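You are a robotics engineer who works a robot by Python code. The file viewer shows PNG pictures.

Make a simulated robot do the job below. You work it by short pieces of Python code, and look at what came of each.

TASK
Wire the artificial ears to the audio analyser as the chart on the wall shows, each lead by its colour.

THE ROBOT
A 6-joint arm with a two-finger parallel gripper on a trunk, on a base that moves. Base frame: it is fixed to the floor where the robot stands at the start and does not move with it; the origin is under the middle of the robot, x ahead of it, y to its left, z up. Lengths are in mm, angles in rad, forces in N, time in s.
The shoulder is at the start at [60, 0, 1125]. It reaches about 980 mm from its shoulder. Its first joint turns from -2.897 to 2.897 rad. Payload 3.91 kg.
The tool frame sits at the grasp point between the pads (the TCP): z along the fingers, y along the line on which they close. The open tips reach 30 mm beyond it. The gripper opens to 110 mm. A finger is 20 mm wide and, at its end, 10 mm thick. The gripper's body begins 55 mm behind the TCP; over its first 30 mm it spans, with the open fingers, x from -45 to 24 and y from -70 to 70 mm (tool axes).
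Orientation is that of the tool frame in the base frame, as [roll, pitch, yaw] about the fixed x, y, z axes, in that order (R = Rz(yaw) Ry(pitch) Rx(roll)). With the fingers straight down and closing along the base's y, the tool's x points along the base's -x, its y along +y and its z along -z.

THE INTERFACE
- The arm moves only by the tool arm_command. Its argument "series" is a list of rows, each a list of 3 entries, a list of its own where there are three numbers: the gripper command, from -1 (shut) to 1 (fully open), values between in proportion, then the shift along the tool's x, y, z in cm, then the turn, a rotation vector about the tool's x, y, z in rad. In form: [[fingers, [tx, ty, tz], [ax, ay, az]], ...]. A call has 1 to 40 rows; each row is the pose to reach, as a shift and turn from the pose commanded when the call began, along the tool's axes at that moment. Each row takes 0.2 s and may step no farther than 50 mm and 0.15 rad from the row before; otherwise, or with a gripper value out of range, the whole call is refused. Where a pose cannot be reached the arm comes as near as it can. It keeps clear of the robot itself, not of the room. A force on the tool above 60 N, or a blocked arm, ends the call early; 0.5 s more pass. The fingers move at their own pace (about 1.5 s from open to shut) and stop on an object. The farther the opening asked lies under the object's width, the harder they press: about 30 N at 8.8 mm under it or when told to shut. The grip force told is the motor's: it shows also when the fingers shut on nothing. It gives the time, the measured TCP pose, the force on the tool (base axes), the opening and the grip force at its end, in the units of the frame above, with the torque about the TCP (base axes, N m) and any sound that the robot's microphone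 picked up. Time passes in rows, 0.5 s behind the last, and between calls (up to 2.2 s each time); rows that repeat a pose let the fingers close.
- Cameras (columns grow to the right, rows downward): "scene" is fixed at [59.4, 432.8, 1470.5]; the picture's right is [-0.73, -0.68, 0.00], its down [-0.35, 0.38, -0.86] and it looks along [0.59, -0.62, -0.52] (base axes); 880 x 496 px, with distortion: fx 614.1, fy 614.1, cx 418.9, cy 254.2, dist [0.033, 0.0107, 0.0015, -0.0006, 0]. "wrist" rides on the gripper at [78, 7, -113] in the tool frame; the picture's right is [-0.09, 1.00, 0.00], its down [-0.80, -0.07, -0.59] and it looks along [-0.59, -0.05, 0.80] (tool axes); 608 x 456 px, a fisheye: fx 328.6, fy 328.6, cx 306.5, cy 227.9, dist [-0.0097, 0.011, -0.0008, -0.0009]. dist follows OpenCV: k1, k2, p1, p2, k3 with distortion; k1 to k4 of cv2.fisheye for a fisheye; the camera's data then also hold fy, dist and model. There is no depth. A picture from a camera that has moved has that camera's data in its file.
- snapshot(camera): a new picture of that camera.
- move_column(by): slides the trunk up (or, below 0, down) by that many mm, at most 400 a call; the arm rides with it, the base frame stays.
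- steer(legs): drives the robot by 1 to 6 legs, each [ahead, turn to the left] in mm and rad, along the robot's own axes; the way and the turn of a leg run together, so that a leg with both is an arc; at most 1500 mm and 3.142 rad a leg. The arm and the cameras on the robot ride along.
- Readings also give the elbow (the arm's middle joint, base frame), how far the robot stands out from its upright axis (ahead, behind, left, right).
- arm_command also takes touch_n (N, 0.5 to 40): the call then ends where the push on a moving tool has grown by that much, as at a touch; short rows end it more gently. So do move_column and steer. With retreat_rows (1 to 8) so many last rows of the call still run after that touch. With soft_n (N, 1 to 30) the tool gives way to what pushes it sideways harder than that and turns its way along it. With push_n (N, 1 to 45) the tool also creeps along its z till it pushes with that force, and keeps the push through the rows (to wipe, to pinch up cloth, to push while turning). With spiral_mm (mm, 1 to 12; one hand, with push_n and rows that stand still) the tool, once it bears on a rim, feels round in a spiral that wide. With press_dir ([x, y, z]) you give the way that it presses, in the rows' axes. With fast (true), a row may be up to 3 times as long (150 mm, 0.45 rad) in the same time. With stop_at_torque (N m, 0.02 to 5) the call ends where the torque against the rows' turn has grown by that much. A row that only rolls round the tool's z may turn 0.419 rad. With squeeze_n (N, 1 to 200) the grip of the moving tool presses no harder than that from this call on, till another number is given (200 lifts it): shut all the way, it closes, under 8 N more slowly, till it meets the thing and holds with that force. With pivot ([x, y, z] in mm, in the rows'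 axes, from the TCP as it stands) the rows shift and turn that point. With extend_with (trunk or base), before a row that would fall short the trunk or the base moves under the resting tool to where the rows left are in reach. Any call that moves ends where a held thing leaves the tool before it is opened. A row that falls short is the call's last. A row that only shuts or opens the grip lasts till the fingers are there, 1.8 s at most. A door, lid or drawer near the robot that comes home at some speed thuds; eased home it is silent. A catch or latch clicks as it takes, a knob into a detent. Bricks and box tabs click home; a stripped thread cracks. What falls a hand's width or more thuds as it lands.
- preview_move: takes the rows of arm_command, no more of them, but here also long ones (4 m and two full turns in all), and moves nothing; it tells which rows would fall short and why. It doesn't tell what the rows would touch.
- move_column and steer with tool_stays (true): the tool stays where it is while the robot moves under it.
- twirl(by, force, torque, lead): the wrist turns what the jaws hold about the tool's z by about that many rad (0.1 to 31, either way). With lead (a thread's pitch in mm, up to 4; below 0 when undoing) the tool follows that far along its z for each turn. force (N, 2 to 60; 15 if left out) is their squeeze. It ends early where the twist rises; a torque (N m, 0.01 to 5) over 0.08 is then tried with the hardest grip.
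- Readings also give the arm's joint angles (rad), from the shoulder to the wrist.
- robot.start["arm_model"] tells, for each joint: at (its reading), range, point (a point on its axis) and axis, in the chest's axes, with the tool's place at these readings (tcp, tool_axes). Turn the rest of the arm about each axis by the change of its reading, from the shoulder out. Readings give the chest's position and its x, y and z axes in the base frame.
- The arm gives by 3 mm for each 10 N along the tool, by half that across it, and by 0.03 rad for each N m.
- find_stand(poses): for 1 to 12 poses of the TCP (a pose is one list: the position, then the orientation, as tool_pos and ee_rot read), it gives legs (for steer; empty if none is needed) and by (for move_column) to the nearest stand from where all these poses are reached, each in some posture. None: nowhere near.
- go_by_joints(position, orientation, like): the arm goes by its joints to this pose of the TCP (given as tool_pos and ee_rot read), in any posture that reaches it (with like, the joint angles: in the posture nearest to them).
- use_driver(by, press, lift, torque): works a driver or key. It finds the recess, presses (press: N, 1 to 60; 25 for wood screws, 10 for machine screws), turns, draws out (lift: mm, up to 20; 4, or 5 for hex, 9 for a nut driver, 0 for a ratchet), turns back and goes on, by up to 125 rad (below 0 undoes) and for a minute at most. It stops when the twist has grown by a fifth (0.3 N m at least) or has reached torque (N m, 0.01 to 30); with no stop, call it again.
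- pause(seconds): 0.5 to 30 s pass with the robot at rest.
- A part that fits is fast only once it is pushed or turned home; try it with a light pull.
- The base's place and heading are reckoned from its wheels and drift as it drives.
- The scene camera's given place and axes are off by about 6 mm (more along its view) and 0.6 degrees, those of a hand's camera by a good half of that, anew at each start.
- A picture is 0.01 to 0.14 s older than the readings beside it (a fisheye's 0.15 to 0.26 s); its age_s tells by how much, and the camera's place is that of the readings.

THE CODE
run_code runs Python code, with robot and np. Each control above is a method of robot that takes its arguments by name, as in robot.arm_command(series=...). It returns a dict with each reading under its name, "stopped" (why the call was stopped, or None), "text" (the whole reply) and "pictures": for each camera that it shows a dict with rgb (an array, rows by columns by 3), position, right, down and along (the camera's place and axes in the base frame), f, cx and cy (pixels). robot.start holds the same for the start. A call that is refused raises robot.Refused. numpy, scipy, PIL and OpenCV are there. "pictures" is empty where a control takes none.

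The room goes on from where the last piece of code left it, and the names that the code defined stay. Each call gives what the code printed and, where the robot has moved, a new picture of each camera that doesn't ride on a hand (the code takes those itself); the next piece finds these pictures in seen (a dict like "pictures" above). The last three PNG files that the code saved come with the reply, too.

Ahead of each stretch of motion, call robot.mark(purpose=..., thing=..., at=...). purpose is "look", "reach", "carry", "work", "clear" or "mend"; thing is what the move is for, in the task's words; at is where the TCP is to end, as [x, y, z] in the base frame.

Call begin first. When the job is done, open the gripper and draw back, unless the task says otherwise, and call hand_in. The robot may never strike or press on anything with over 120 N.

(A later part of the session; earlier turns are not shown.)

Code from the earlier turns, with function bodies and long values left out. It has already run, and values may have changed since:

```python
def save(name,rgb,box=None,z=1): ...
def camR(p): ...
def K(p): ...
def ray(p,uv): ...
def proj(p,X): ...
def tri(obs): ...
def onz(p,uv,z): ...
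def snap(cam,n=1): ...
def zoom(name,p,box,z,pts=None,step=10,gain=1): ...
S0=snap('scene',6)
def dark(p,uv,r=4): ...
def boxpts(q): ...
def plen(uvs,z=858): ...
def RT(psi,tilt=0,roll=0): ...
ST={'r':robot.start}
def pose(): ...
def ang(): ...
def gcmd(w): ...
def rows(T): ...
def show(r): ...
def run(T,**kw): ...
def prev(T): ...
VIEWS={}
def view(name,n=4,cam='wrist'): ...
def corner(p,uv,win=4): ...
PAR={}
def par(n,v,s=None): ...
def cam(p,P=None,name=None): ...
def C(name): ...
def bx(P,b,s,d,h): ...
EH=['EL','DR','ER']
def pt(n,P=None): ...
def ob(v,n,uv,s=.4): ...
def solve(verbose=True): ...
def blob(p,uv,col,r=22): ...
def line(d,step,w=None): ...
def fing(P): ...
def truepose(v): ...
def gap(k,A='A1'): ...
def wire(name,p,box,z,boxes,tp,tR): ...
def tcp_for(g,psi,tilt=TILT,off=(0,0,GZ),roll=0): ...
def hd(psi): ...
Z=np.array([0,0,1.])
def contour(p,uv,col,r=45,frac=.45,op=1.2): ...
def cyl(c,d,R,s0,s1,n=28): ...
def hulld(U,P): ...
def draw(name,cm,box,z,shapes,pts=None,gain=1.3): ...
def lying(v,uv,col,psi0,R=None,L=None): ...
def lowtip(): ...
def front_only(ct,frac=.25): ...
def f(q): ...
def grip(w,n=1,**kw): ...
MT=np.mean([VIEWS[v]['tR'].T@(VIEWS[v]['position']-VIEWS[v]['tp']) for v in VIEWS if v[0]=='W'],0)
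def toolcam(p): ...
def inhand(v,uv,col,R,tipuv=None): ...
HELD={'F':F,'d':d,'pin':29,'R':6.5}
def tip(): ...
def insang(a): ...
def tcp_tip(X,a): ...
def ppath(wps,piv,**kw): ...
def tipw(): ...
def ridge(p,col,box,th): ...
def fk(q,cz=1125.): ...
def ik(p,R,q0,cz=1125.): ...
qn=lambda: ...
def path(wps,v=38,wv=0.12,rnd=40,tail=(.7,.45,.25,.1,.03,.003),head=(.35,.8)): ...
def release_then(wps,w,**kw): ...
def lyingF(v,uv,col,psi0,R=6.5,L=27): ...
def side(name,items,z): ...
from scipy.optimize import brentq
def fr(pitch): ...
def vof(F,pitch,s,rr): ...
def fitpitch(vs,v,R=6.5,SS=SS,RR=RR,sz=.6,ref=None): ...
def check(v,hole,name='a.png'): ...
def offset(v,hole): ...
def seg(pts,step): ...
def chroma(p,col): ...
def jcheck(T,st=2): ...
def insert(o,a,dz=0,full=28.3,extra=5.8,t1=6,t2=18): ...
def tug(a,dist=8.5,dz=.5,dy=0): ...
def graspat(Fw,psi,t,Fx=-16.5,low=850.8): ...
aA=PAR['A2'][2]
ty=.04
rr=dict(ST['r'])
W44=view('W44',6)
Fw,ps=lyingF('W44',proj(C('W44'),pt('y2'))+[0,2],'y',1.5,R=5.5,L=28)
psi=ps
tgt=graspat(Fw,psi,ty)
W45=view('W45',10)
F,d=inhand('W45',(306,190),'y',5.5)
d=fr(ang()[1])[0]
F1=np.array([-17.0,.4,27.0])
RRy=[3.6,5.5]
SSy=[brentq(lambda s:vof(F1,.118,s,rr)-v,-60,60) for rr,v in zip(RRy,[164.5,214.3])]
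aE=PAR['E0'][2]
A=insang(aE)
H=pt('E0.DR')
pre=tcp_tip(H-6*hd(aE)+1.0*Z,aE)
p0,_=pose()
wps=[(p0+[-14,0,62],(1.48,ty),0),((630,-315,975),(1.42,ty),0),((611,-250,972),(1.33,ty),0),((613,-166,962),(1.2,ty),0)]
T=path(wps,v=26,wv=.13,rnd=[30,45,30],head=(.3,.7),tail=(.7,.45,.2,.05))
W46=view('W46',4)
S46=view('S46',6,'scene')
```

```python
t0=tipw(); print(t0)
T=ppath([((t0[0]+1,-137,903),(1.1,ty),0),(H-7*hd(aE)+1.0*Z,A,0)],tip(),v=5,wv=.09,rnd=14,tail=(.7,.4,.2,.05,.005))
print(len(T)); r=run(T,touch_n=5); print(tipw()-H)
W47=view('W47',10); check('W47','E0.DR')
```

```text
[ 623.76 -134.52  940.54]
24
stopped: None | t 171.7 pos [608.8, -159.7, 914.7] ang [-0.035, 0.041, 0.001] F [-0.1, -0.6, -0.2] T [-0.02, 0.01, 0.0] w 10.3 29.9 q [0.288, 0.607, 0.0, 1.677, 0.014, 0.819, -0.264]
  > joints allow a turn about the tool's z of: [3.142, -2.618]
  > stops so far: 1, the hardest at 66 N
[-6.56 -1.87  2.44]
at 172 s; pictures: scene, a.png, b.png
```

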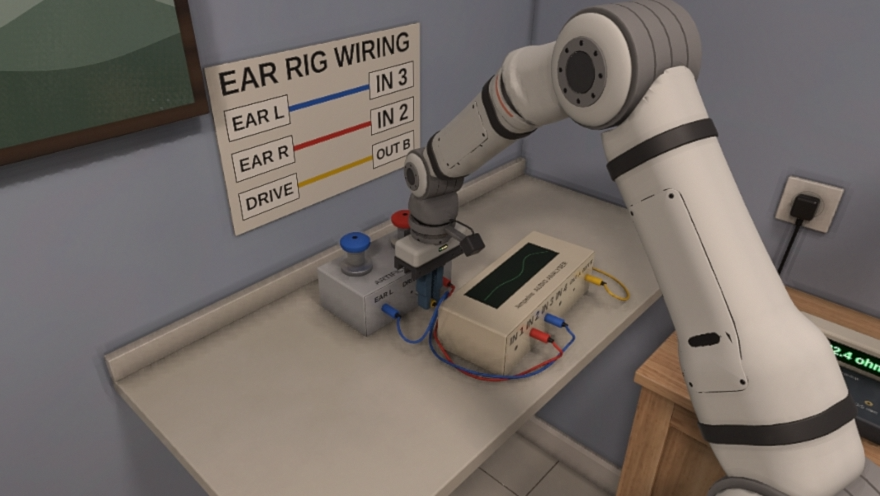

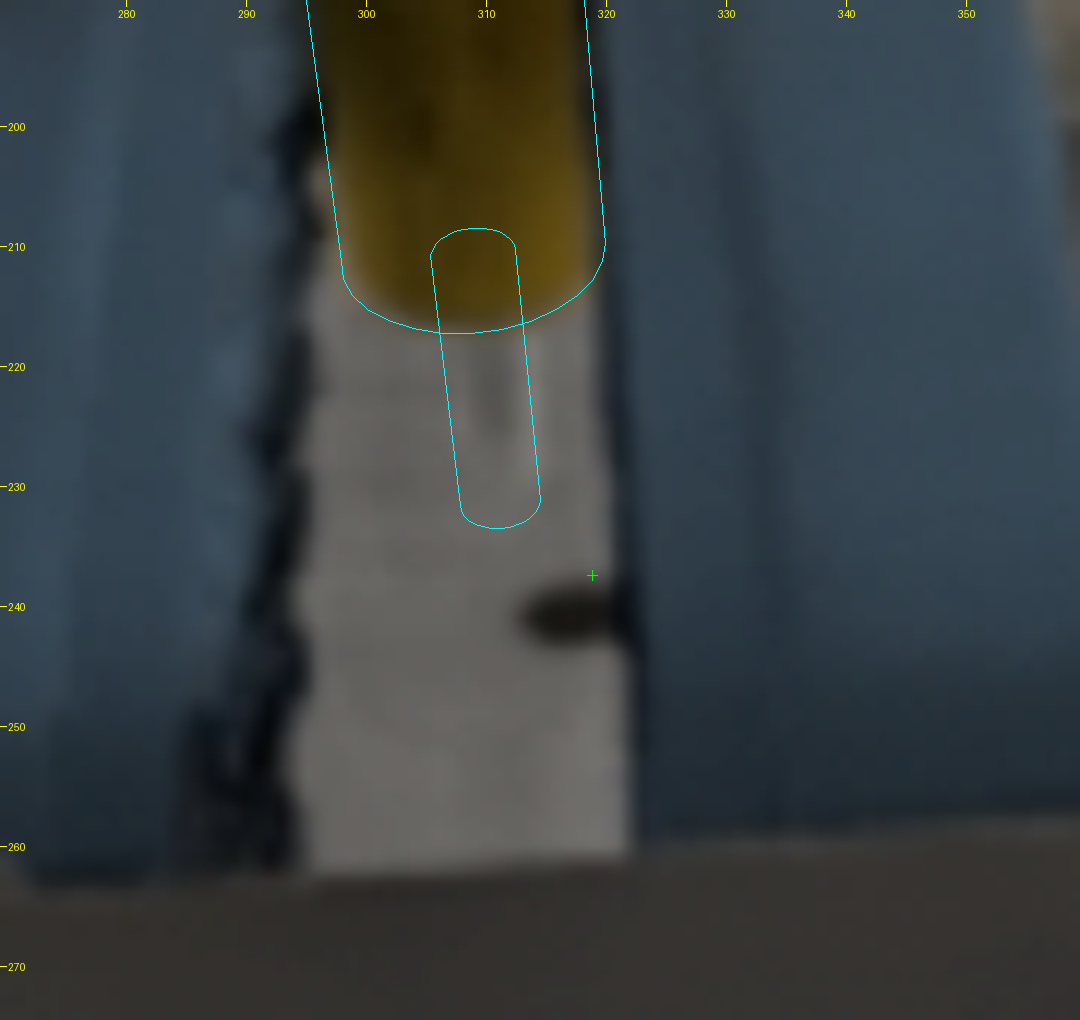

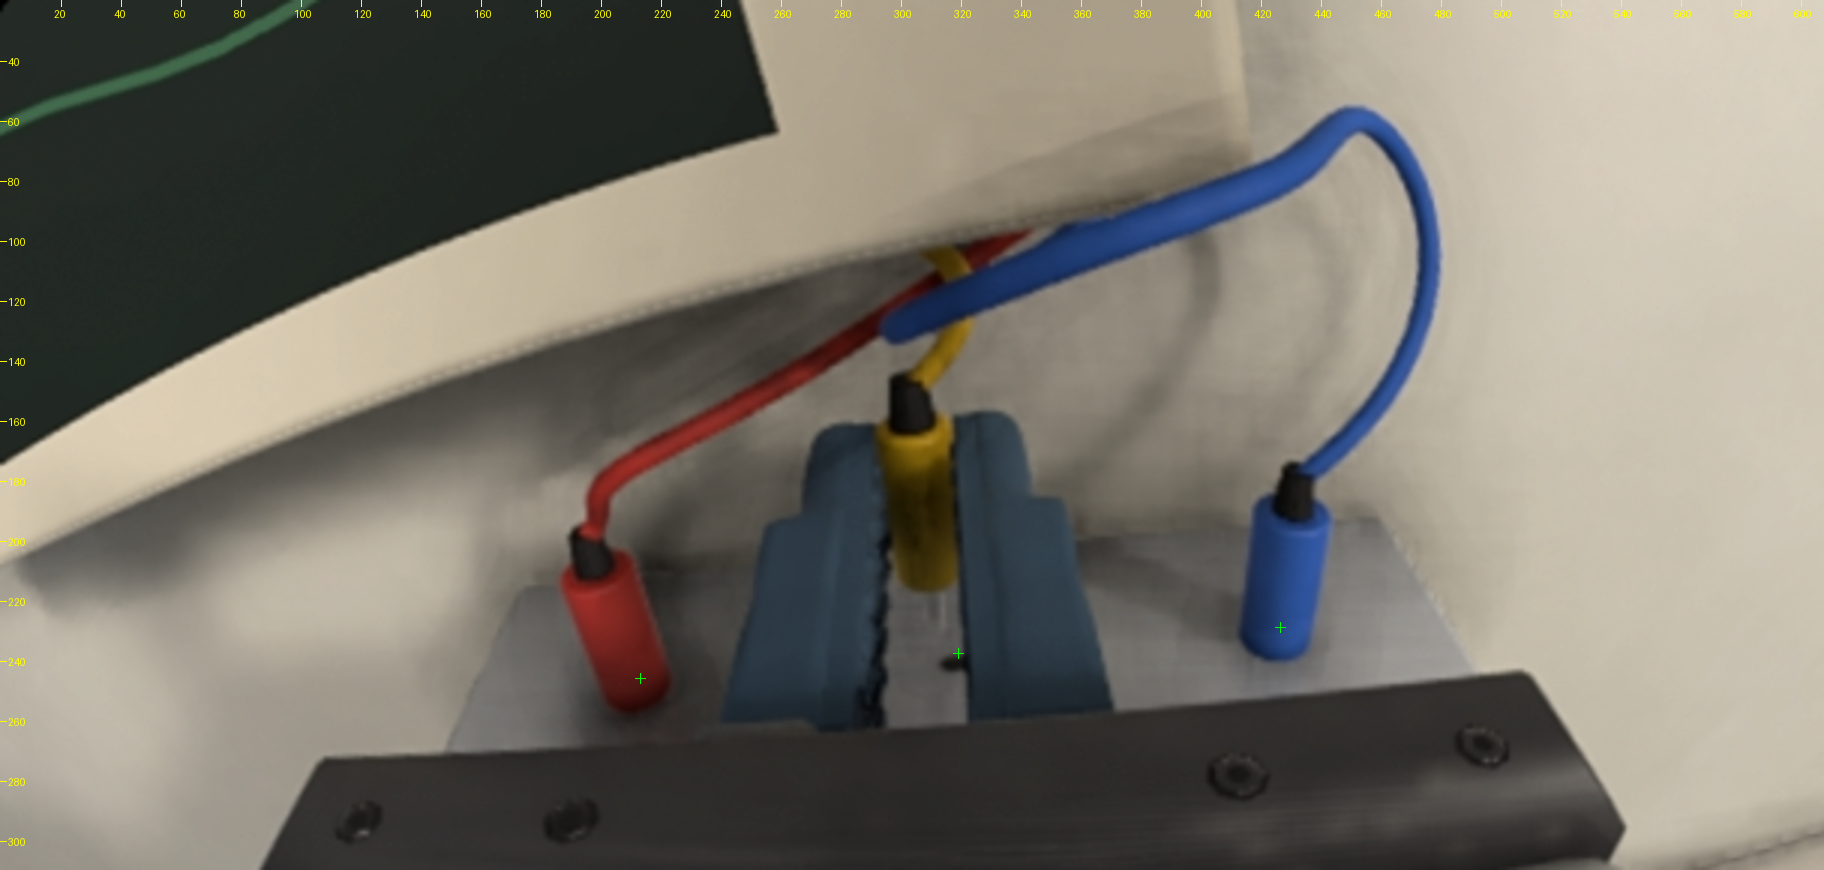

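```python
p=W47; print(p['tp'],p['position']-p['tR']@MT)
ob('W47','E0.DR',(317.4,240.7),.35); ob('W47','A2.sbl',corner(W47,(259,63),6),.4)
par('v_W47',np.zeros(6),[.8]*3+[.002]*3); solve(False); print(PAR['v_W47'][:3],PAR['v_W47'][3:]*1000,PAR['E0'].tolist(),PAR['hh'],PAR['Ahh'],PAR['zt'])
o=offset('W47','E0.DR'); print(o,'by readings',pt('E0.DR')-tipw())
cm=C('W47'); print('tool by picture',cm['position']-p['tR']@(MT+PAR['wp']))
for v in('W15','W23','W29','W34','W39'):
    p=VIEWS[v]; print(v,p['tp'],C(v)['position']-p['tR']@(MT+PAR['wp'])-p['tp'])
```

```text
[ 608.8 -159.7  914.7] [ 609.8  -161.32  914.55]
cost 44.952126781752355 n 114
[-1.63  0.82 -0.19] [0.48 0.59 0.04] [650.6457538448703, -61.24792977429228, -0.03275458516798275] [37.95] [37.74] [852.]
[ 7.52  2.68 -2.09] by readings [ 6.82  1.7  -2.55]
tool by picture [ 608.16 -160.5   914.36]
W15 [ 588.8 -216.5  914.1] [-0.17 -0.26  1.08]
W23 [ 386.  -211.6  910.7] [-0.7   0.87  0.07]
W29 [ 391.6 -257.5  914. ] [-0.01  0.03  1.06]
W34 [593.  -95.8 912.8] [-0.78 -0.65  0.87]
W39 [ 419.4 -395.7  915.1] [ 0.24 -0.39 -0.12]
at 172 s; pictures: none, as the robot has not moved
```

```python
aE=PAR['E0'][2]; H=pt('E0.DR'); n=hd(aE); pa=pose()[0]
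robot.mark(purpose='work',thing='yellow plug into DRIVE',at=tcp_tip(H+14*n,aE).round(1).tolist())
lat=o[1]*hd(aE+np.pi/2)-.45*Z
r=run(seg([2.5*n+lat,(o[0]+3.5)*n+lat],[1.3,1.0]),touch_n=4.5); dep=(pose()[0]-pa)@n-o[0]; print('depth',dep)
W48=view('W48',6)
draw('c.png',toolcam(W48),(280,195,345,255),14,[cyl(F,d,5.5,-27,0)],gain=1.8)
if dep>2.2:
    r=run(seg([(14.6-dep+4.6)*n],[.9]),touch_n=15); dep=(pose()[0]-pa)@n-o[0]; print('depth',dep)
W49=view('W49',6); check('W49','E0.DR')
```

```text
stopped: stopped in row 12: the force on the tool changed by as much as was asked; the commanded pose now lies on the row's line, as far along as the tool got | t 174.7 pos [618.1, -157.4, 913.7] ang [-0.035, 0.041, 0.001] F [-2.3, -0.4, 0.8] T [0.02, 0.0, 0.02] w 10.3 30.2 q [0.279, 0.621, 0.0, 1.651, 0.014, 0.831, -0.257]
  > joints allow a turn about the tool's z of: [3.142, -2.618]
  > stops so far: 1, the hardest at 66 N
  > stopped in row 12: the force on the tool changed by as much as was asked; the commanded pose now lies on the row's line, as far along as the tool got
depth 1.6983899391070585
at 175 s; pictures: scene, c.png, a.png, b.png
```

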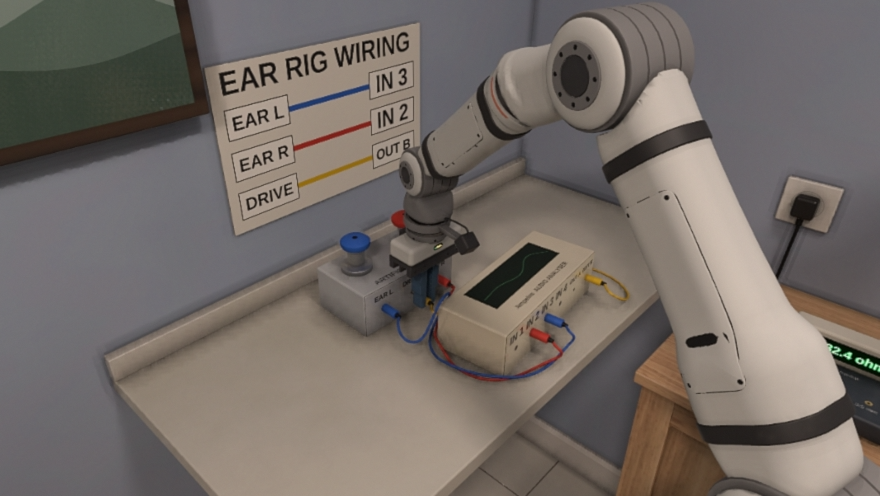

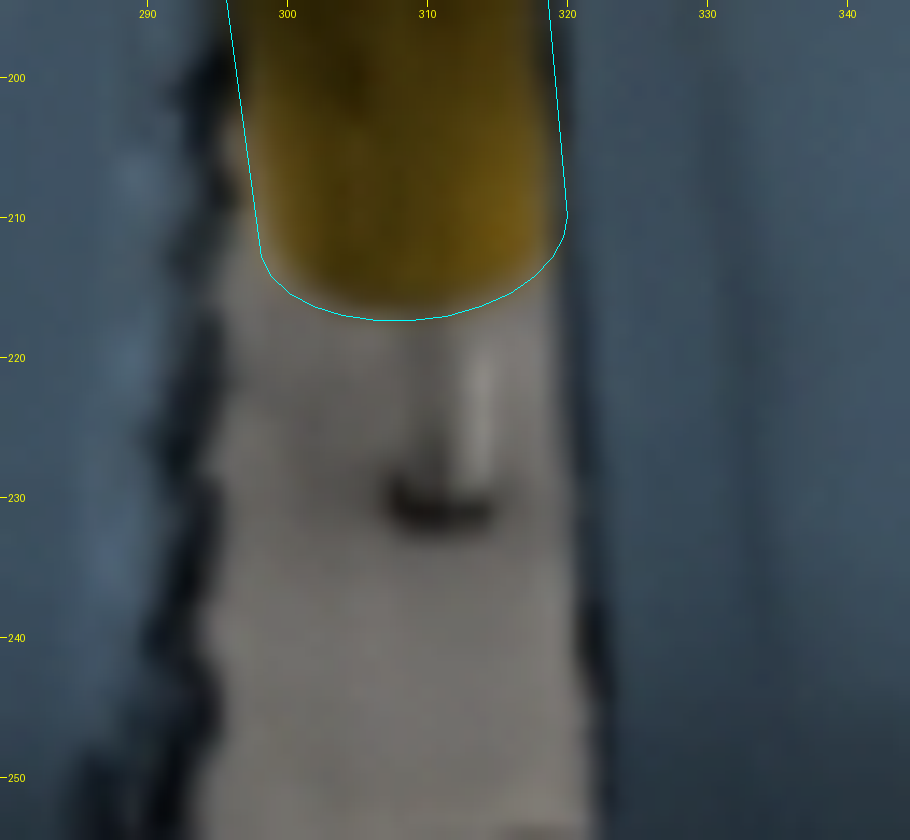

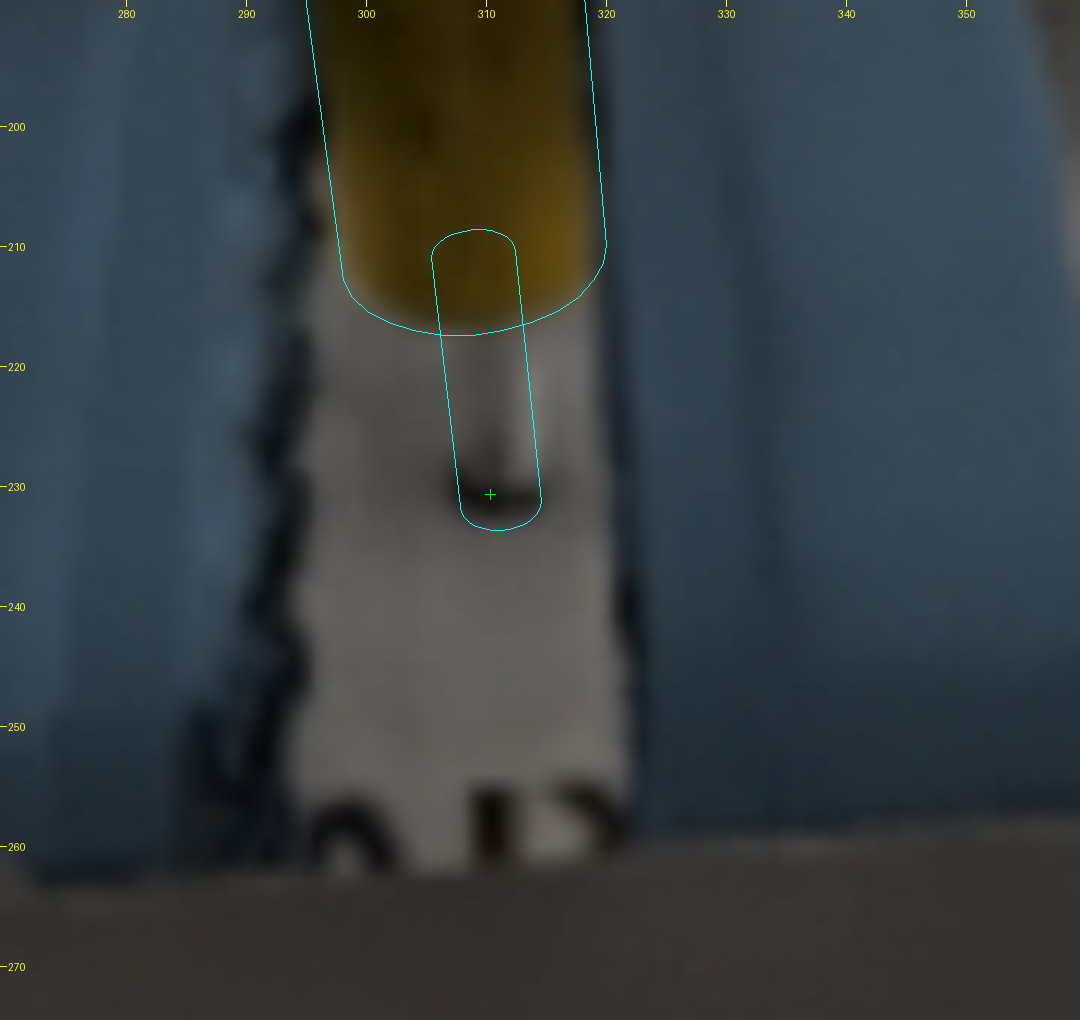

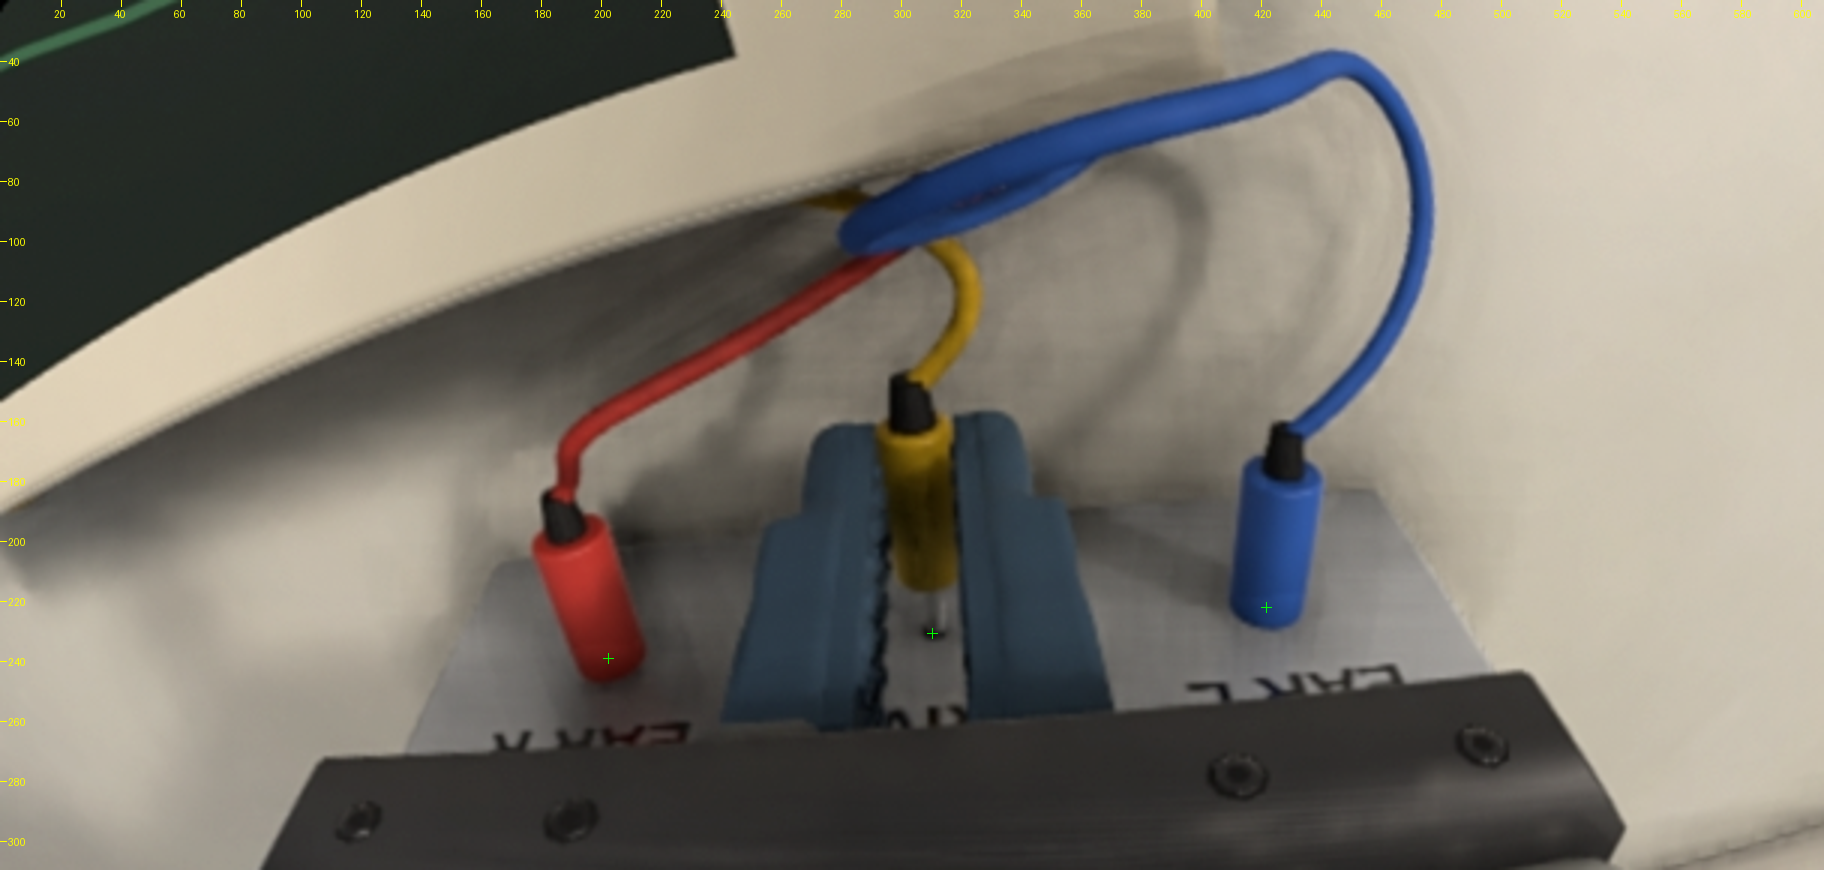

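```python
r=run(seg([5*n+.3*Z-.2*hd(aE+np.pi/2)],[.8]),touch_n=7); dep=(pose()[0]-pa)@n-o[0]; print('depth',dep)
if dep>3.8:
    r=run(seg([(14.6-dep+3.8)*n],[.9]),touch_n=14); dep=(pose()[0]-pa)@n-o[0]; print('depth',dep)
W49=view('W49',6); check('W49','E0.DR')
```

```text
stopped: None | t 176.3 pos [620.4, -156.9, 913.8] ang [-0.035, 0.041, 0.001] F [-5.8, -0.2, 2.4] T [0.0, 0.04, 0.0] w 10.3 30.5 q [0.279, 0.63, 0.0, 1.634, 0.014, 0.841, -0.253]
  > joints allow a turn about the tool's z of: [3.142, -2.618]
  > stops so far: 1, the hardest at 66 N
depth 3.980781892823992
stopped: stopped in row 17: the force on the tool changed by as much as was asked; the commanded pose now lies on the row's line, as far along as the tool got | t 180.5 pos [630.3, -159.2, 914.0] ang [-0.036, 0.031, -0.002] F [-6.2, -0.5, 3.3] T [-0.01, 0.09, 0.02] w 10.3 29.9 q [0.274, 0.651, 0.0, 1.592, 0.009, 0.869, -0.244]
  > joints allow a turn about the tool's z of: [3.142, -2.618]
  > heard: snap
  > stops so far: 1, the hardest at 66 N
  > stopped in row 17: the force on the tool changed by as much as was asked; the commanded pose now lies on the row's line, as far along as the tool got
depth 13.950793772327863
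at 181 s; pictures: scene, a.png, b.png
```

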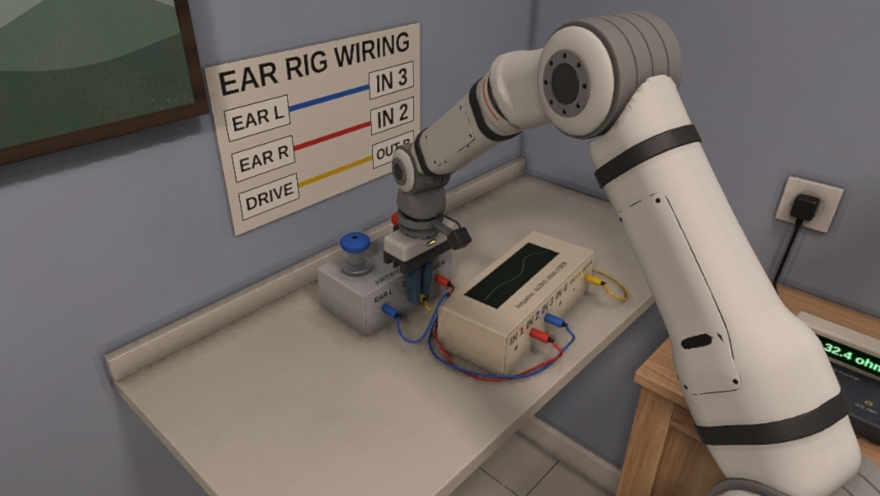

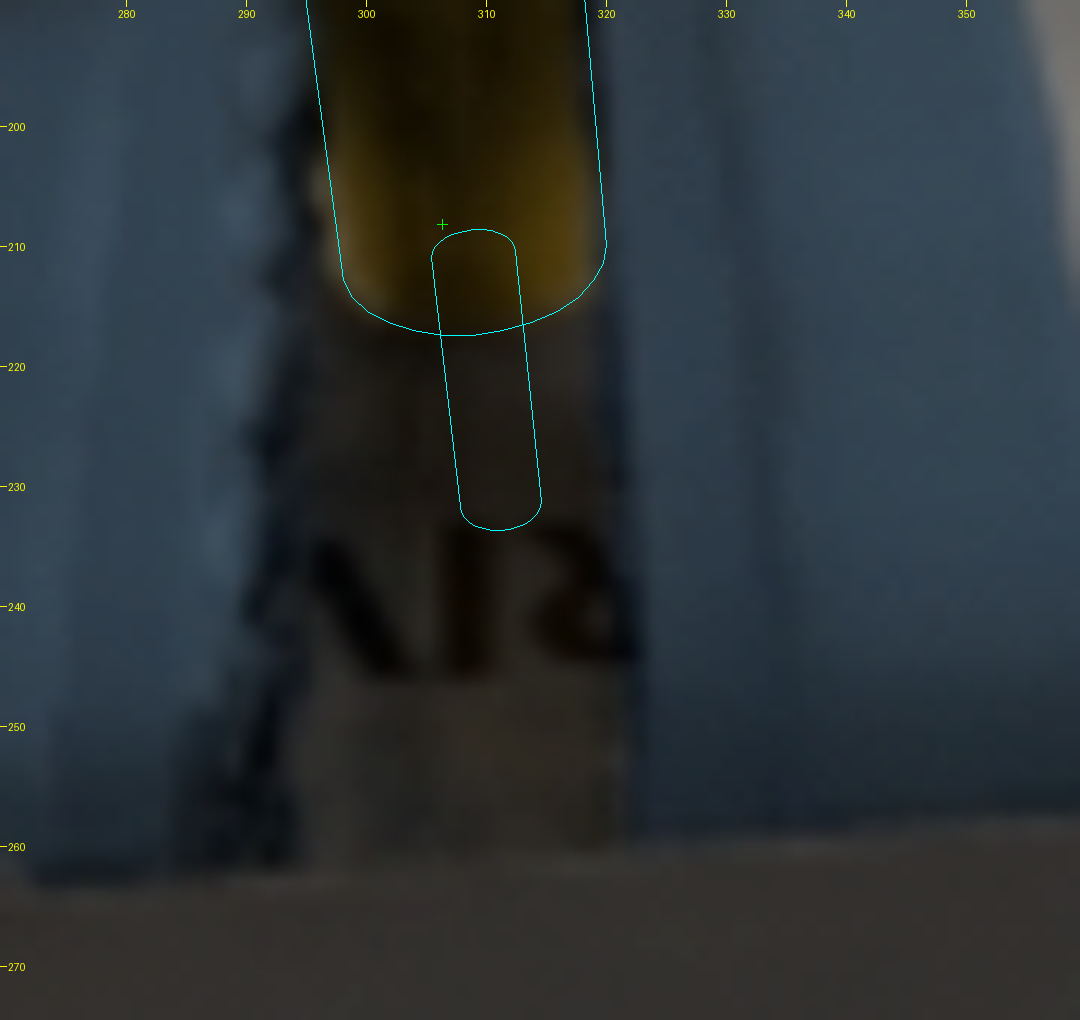

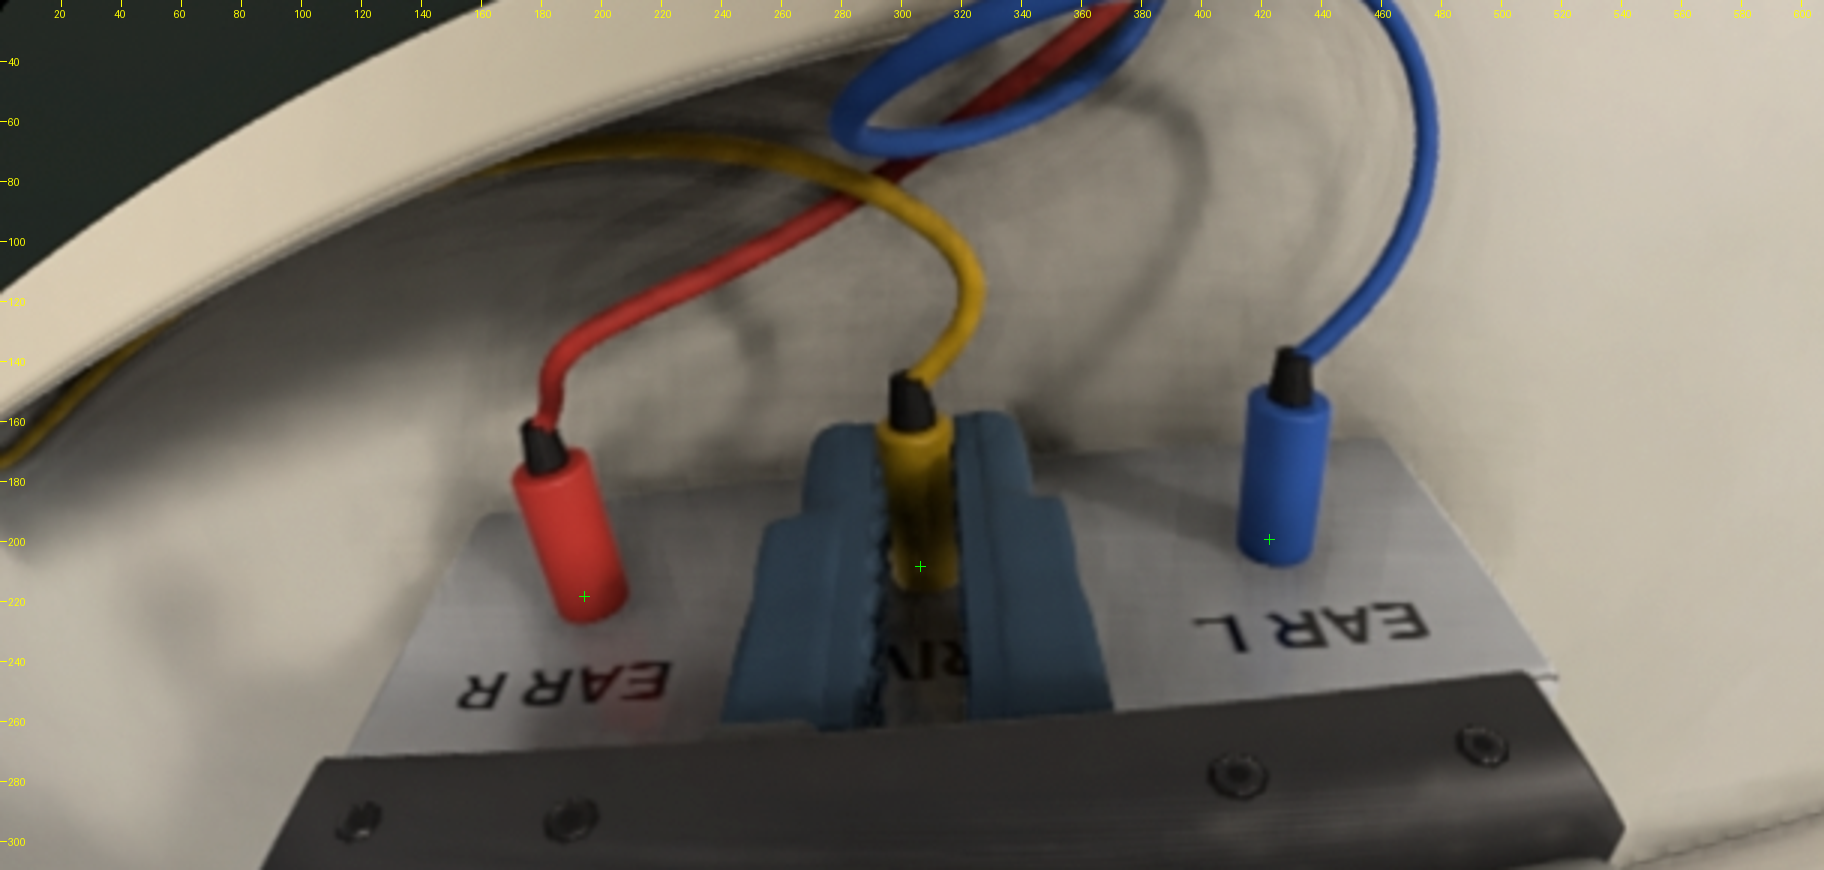

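```python
pb=pose()[0]; r=tug(aE,dist=4.2,dz=.8)
if abs((pose()[0]-pb)@n)<1.2 and np.array(r['wrist_force'])@n>1.5:
    rr=dict(ST['r']); rr['tool_pos']=(pose()[0]-1.6*n).tolist(); ST['r']=rr
    p0,_=pose(); a0=ang()
    robot.mark(purpose='clear',thing='yellow plug in DRIVE; all leads wired',at=[400,-330,1110])
    r=release_then([(p0+[-8,0,75],(a0[0],.04),24),((570,-200,1050),(0,.03),55),((400,-330,1110),(0,0),110)],24,v=36,rnd=[30,60],head=(.25,.6),tail=(.7,.45,.25,.08,.005))
S50=view('S50',8,'scene'); W50=view('W50',6)
zoom('a.png',S50,(340,210,650,400),5,step=20,gain=1.4)
zoom('b.png',W50,(100,0,608,310),3,step=20,gain=1.3)
```

```text
stopped: None | t 181.1 pos [629.9, -159.3, 913.7] ang [-0.035, 0.042, 0.006] F [5.6, -0.2, -0.9] T [0.0, -0.1, -0.04] w 10.3 30.1 q [0.278, 0.644, 0.0, 1.604, 0.021, 0.853, -0.255]
  > joints allow a turn about the tool's z of: [3.142, -2.618]
  > stops so far: 1, the hardest at 66 N
moved -0.39651057375137416 pull 5.603545998310327
17 rows
stopped: None | t 185.5 pos [400.2, -327.7, 1110.1] ang [0.002, 0.001, -0.004] F [0.7, 0.6, 0.4] T [-0.02, -0.01, -0.01] w 107.6 0.0 q [0.768, 0.187, 0.0, 1.744, -0.002, 1.206, -0.77]
  > joints allow a turn about the tool's z of: [3.665, -2.094]
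  > stops so far: 1, the hardest at 66 N
at 185 s; pictures: scene, a.png, b.png
```

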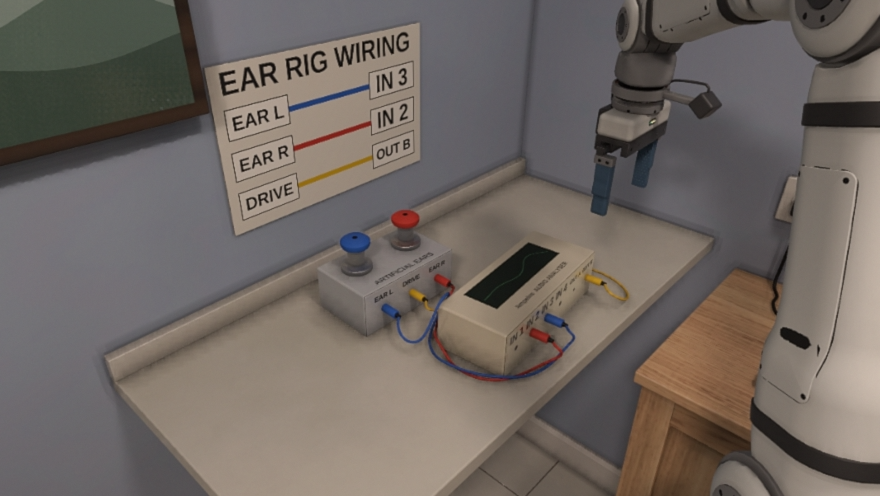

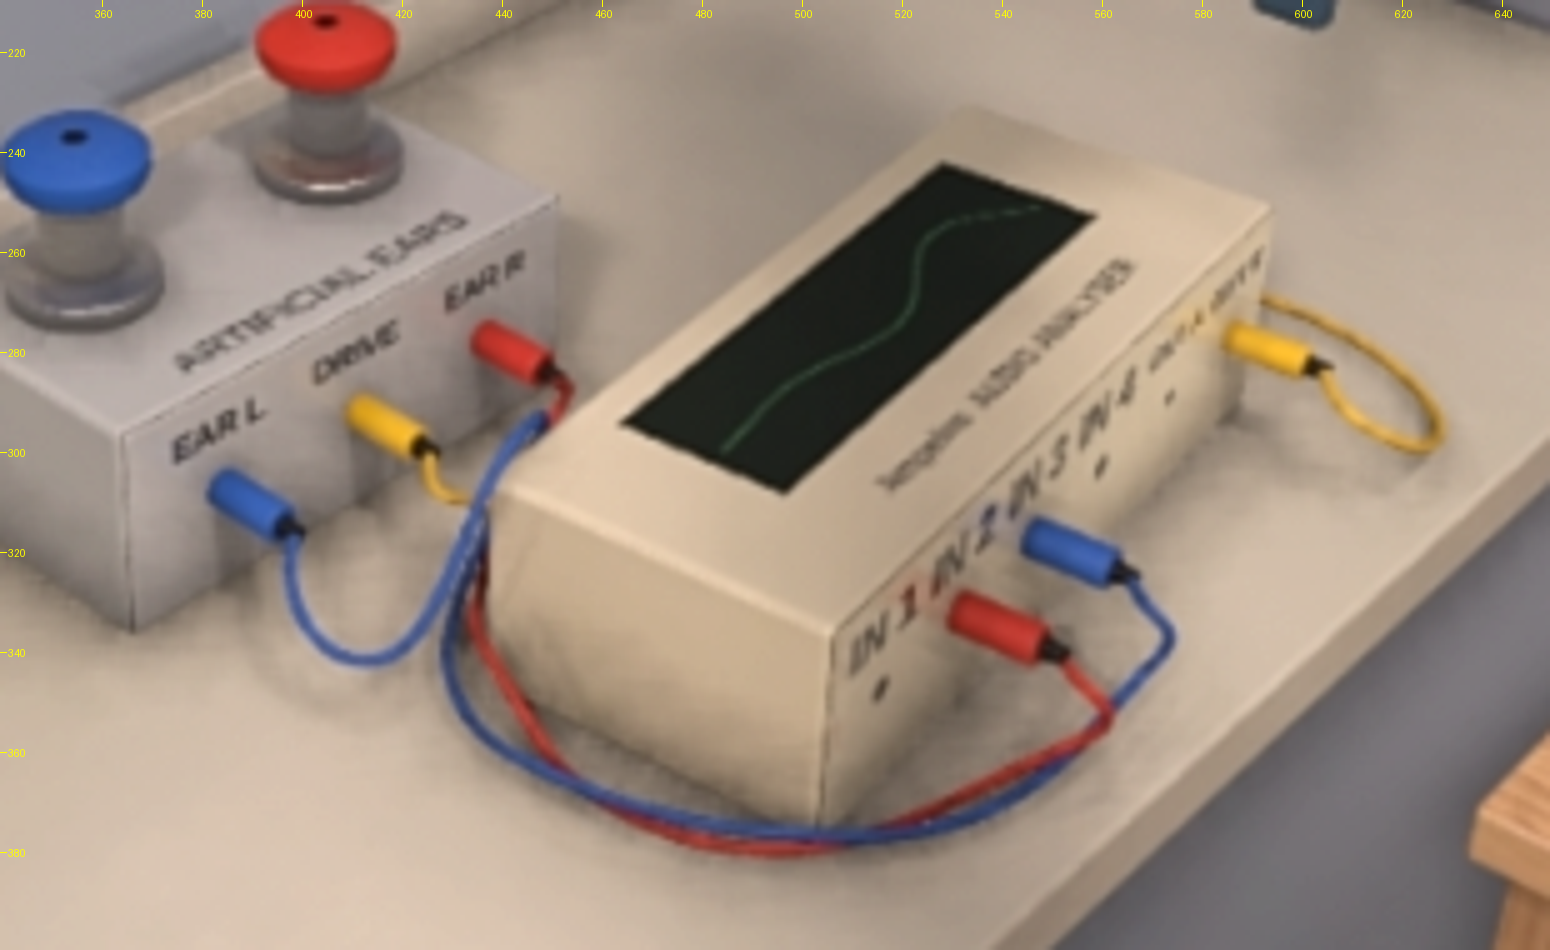

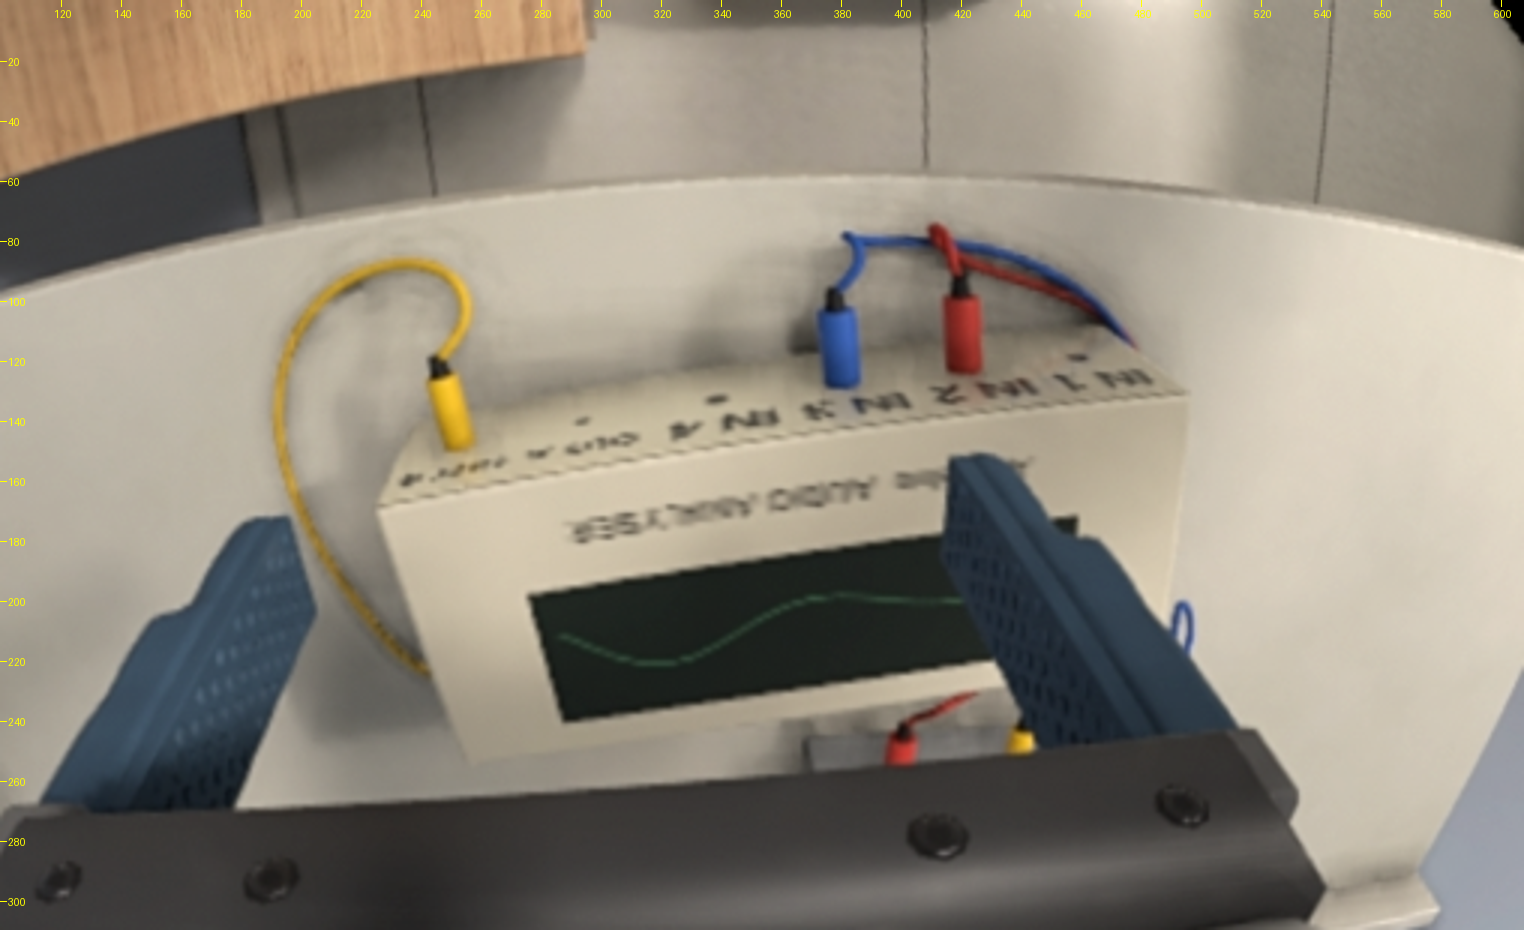

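```python
zt=PAR['zt'][0]+PAR['Adim'][2]
for k in('sbr','sfr','sfl','sbl'):
    a=onz(C('S'),corner(S0,proj(C('S'),pt('A0.'+k)),3),zt); b=onz(C('S'),corner(S50,proj(C('S'),pt('A2.'+k)),3),zt); print(k,b-a,np.linalg.norm(b-a).round(1))
print('ear box, px',[dark(S50,uv,4)-dark(S0,uv,4) for uv in[(404.4,213.8),(354,237)]])
```

```text
sbr [-34.77  -2.5    0.  ] 34.9
sfr [-34.42  -2.64   0.  ] 34.5
sfl [-34.79  -2.27   0.  ] 34.9
sbl [-34.77  -2.41   0.  ] 34.9
ear box, px [array([-0.03,  0.01]), array([-0.01, -0.  ])]
at 185 s; pictures: none, as the robot has not moved
```

Request:
hand_in()

```text
Handed in.
```

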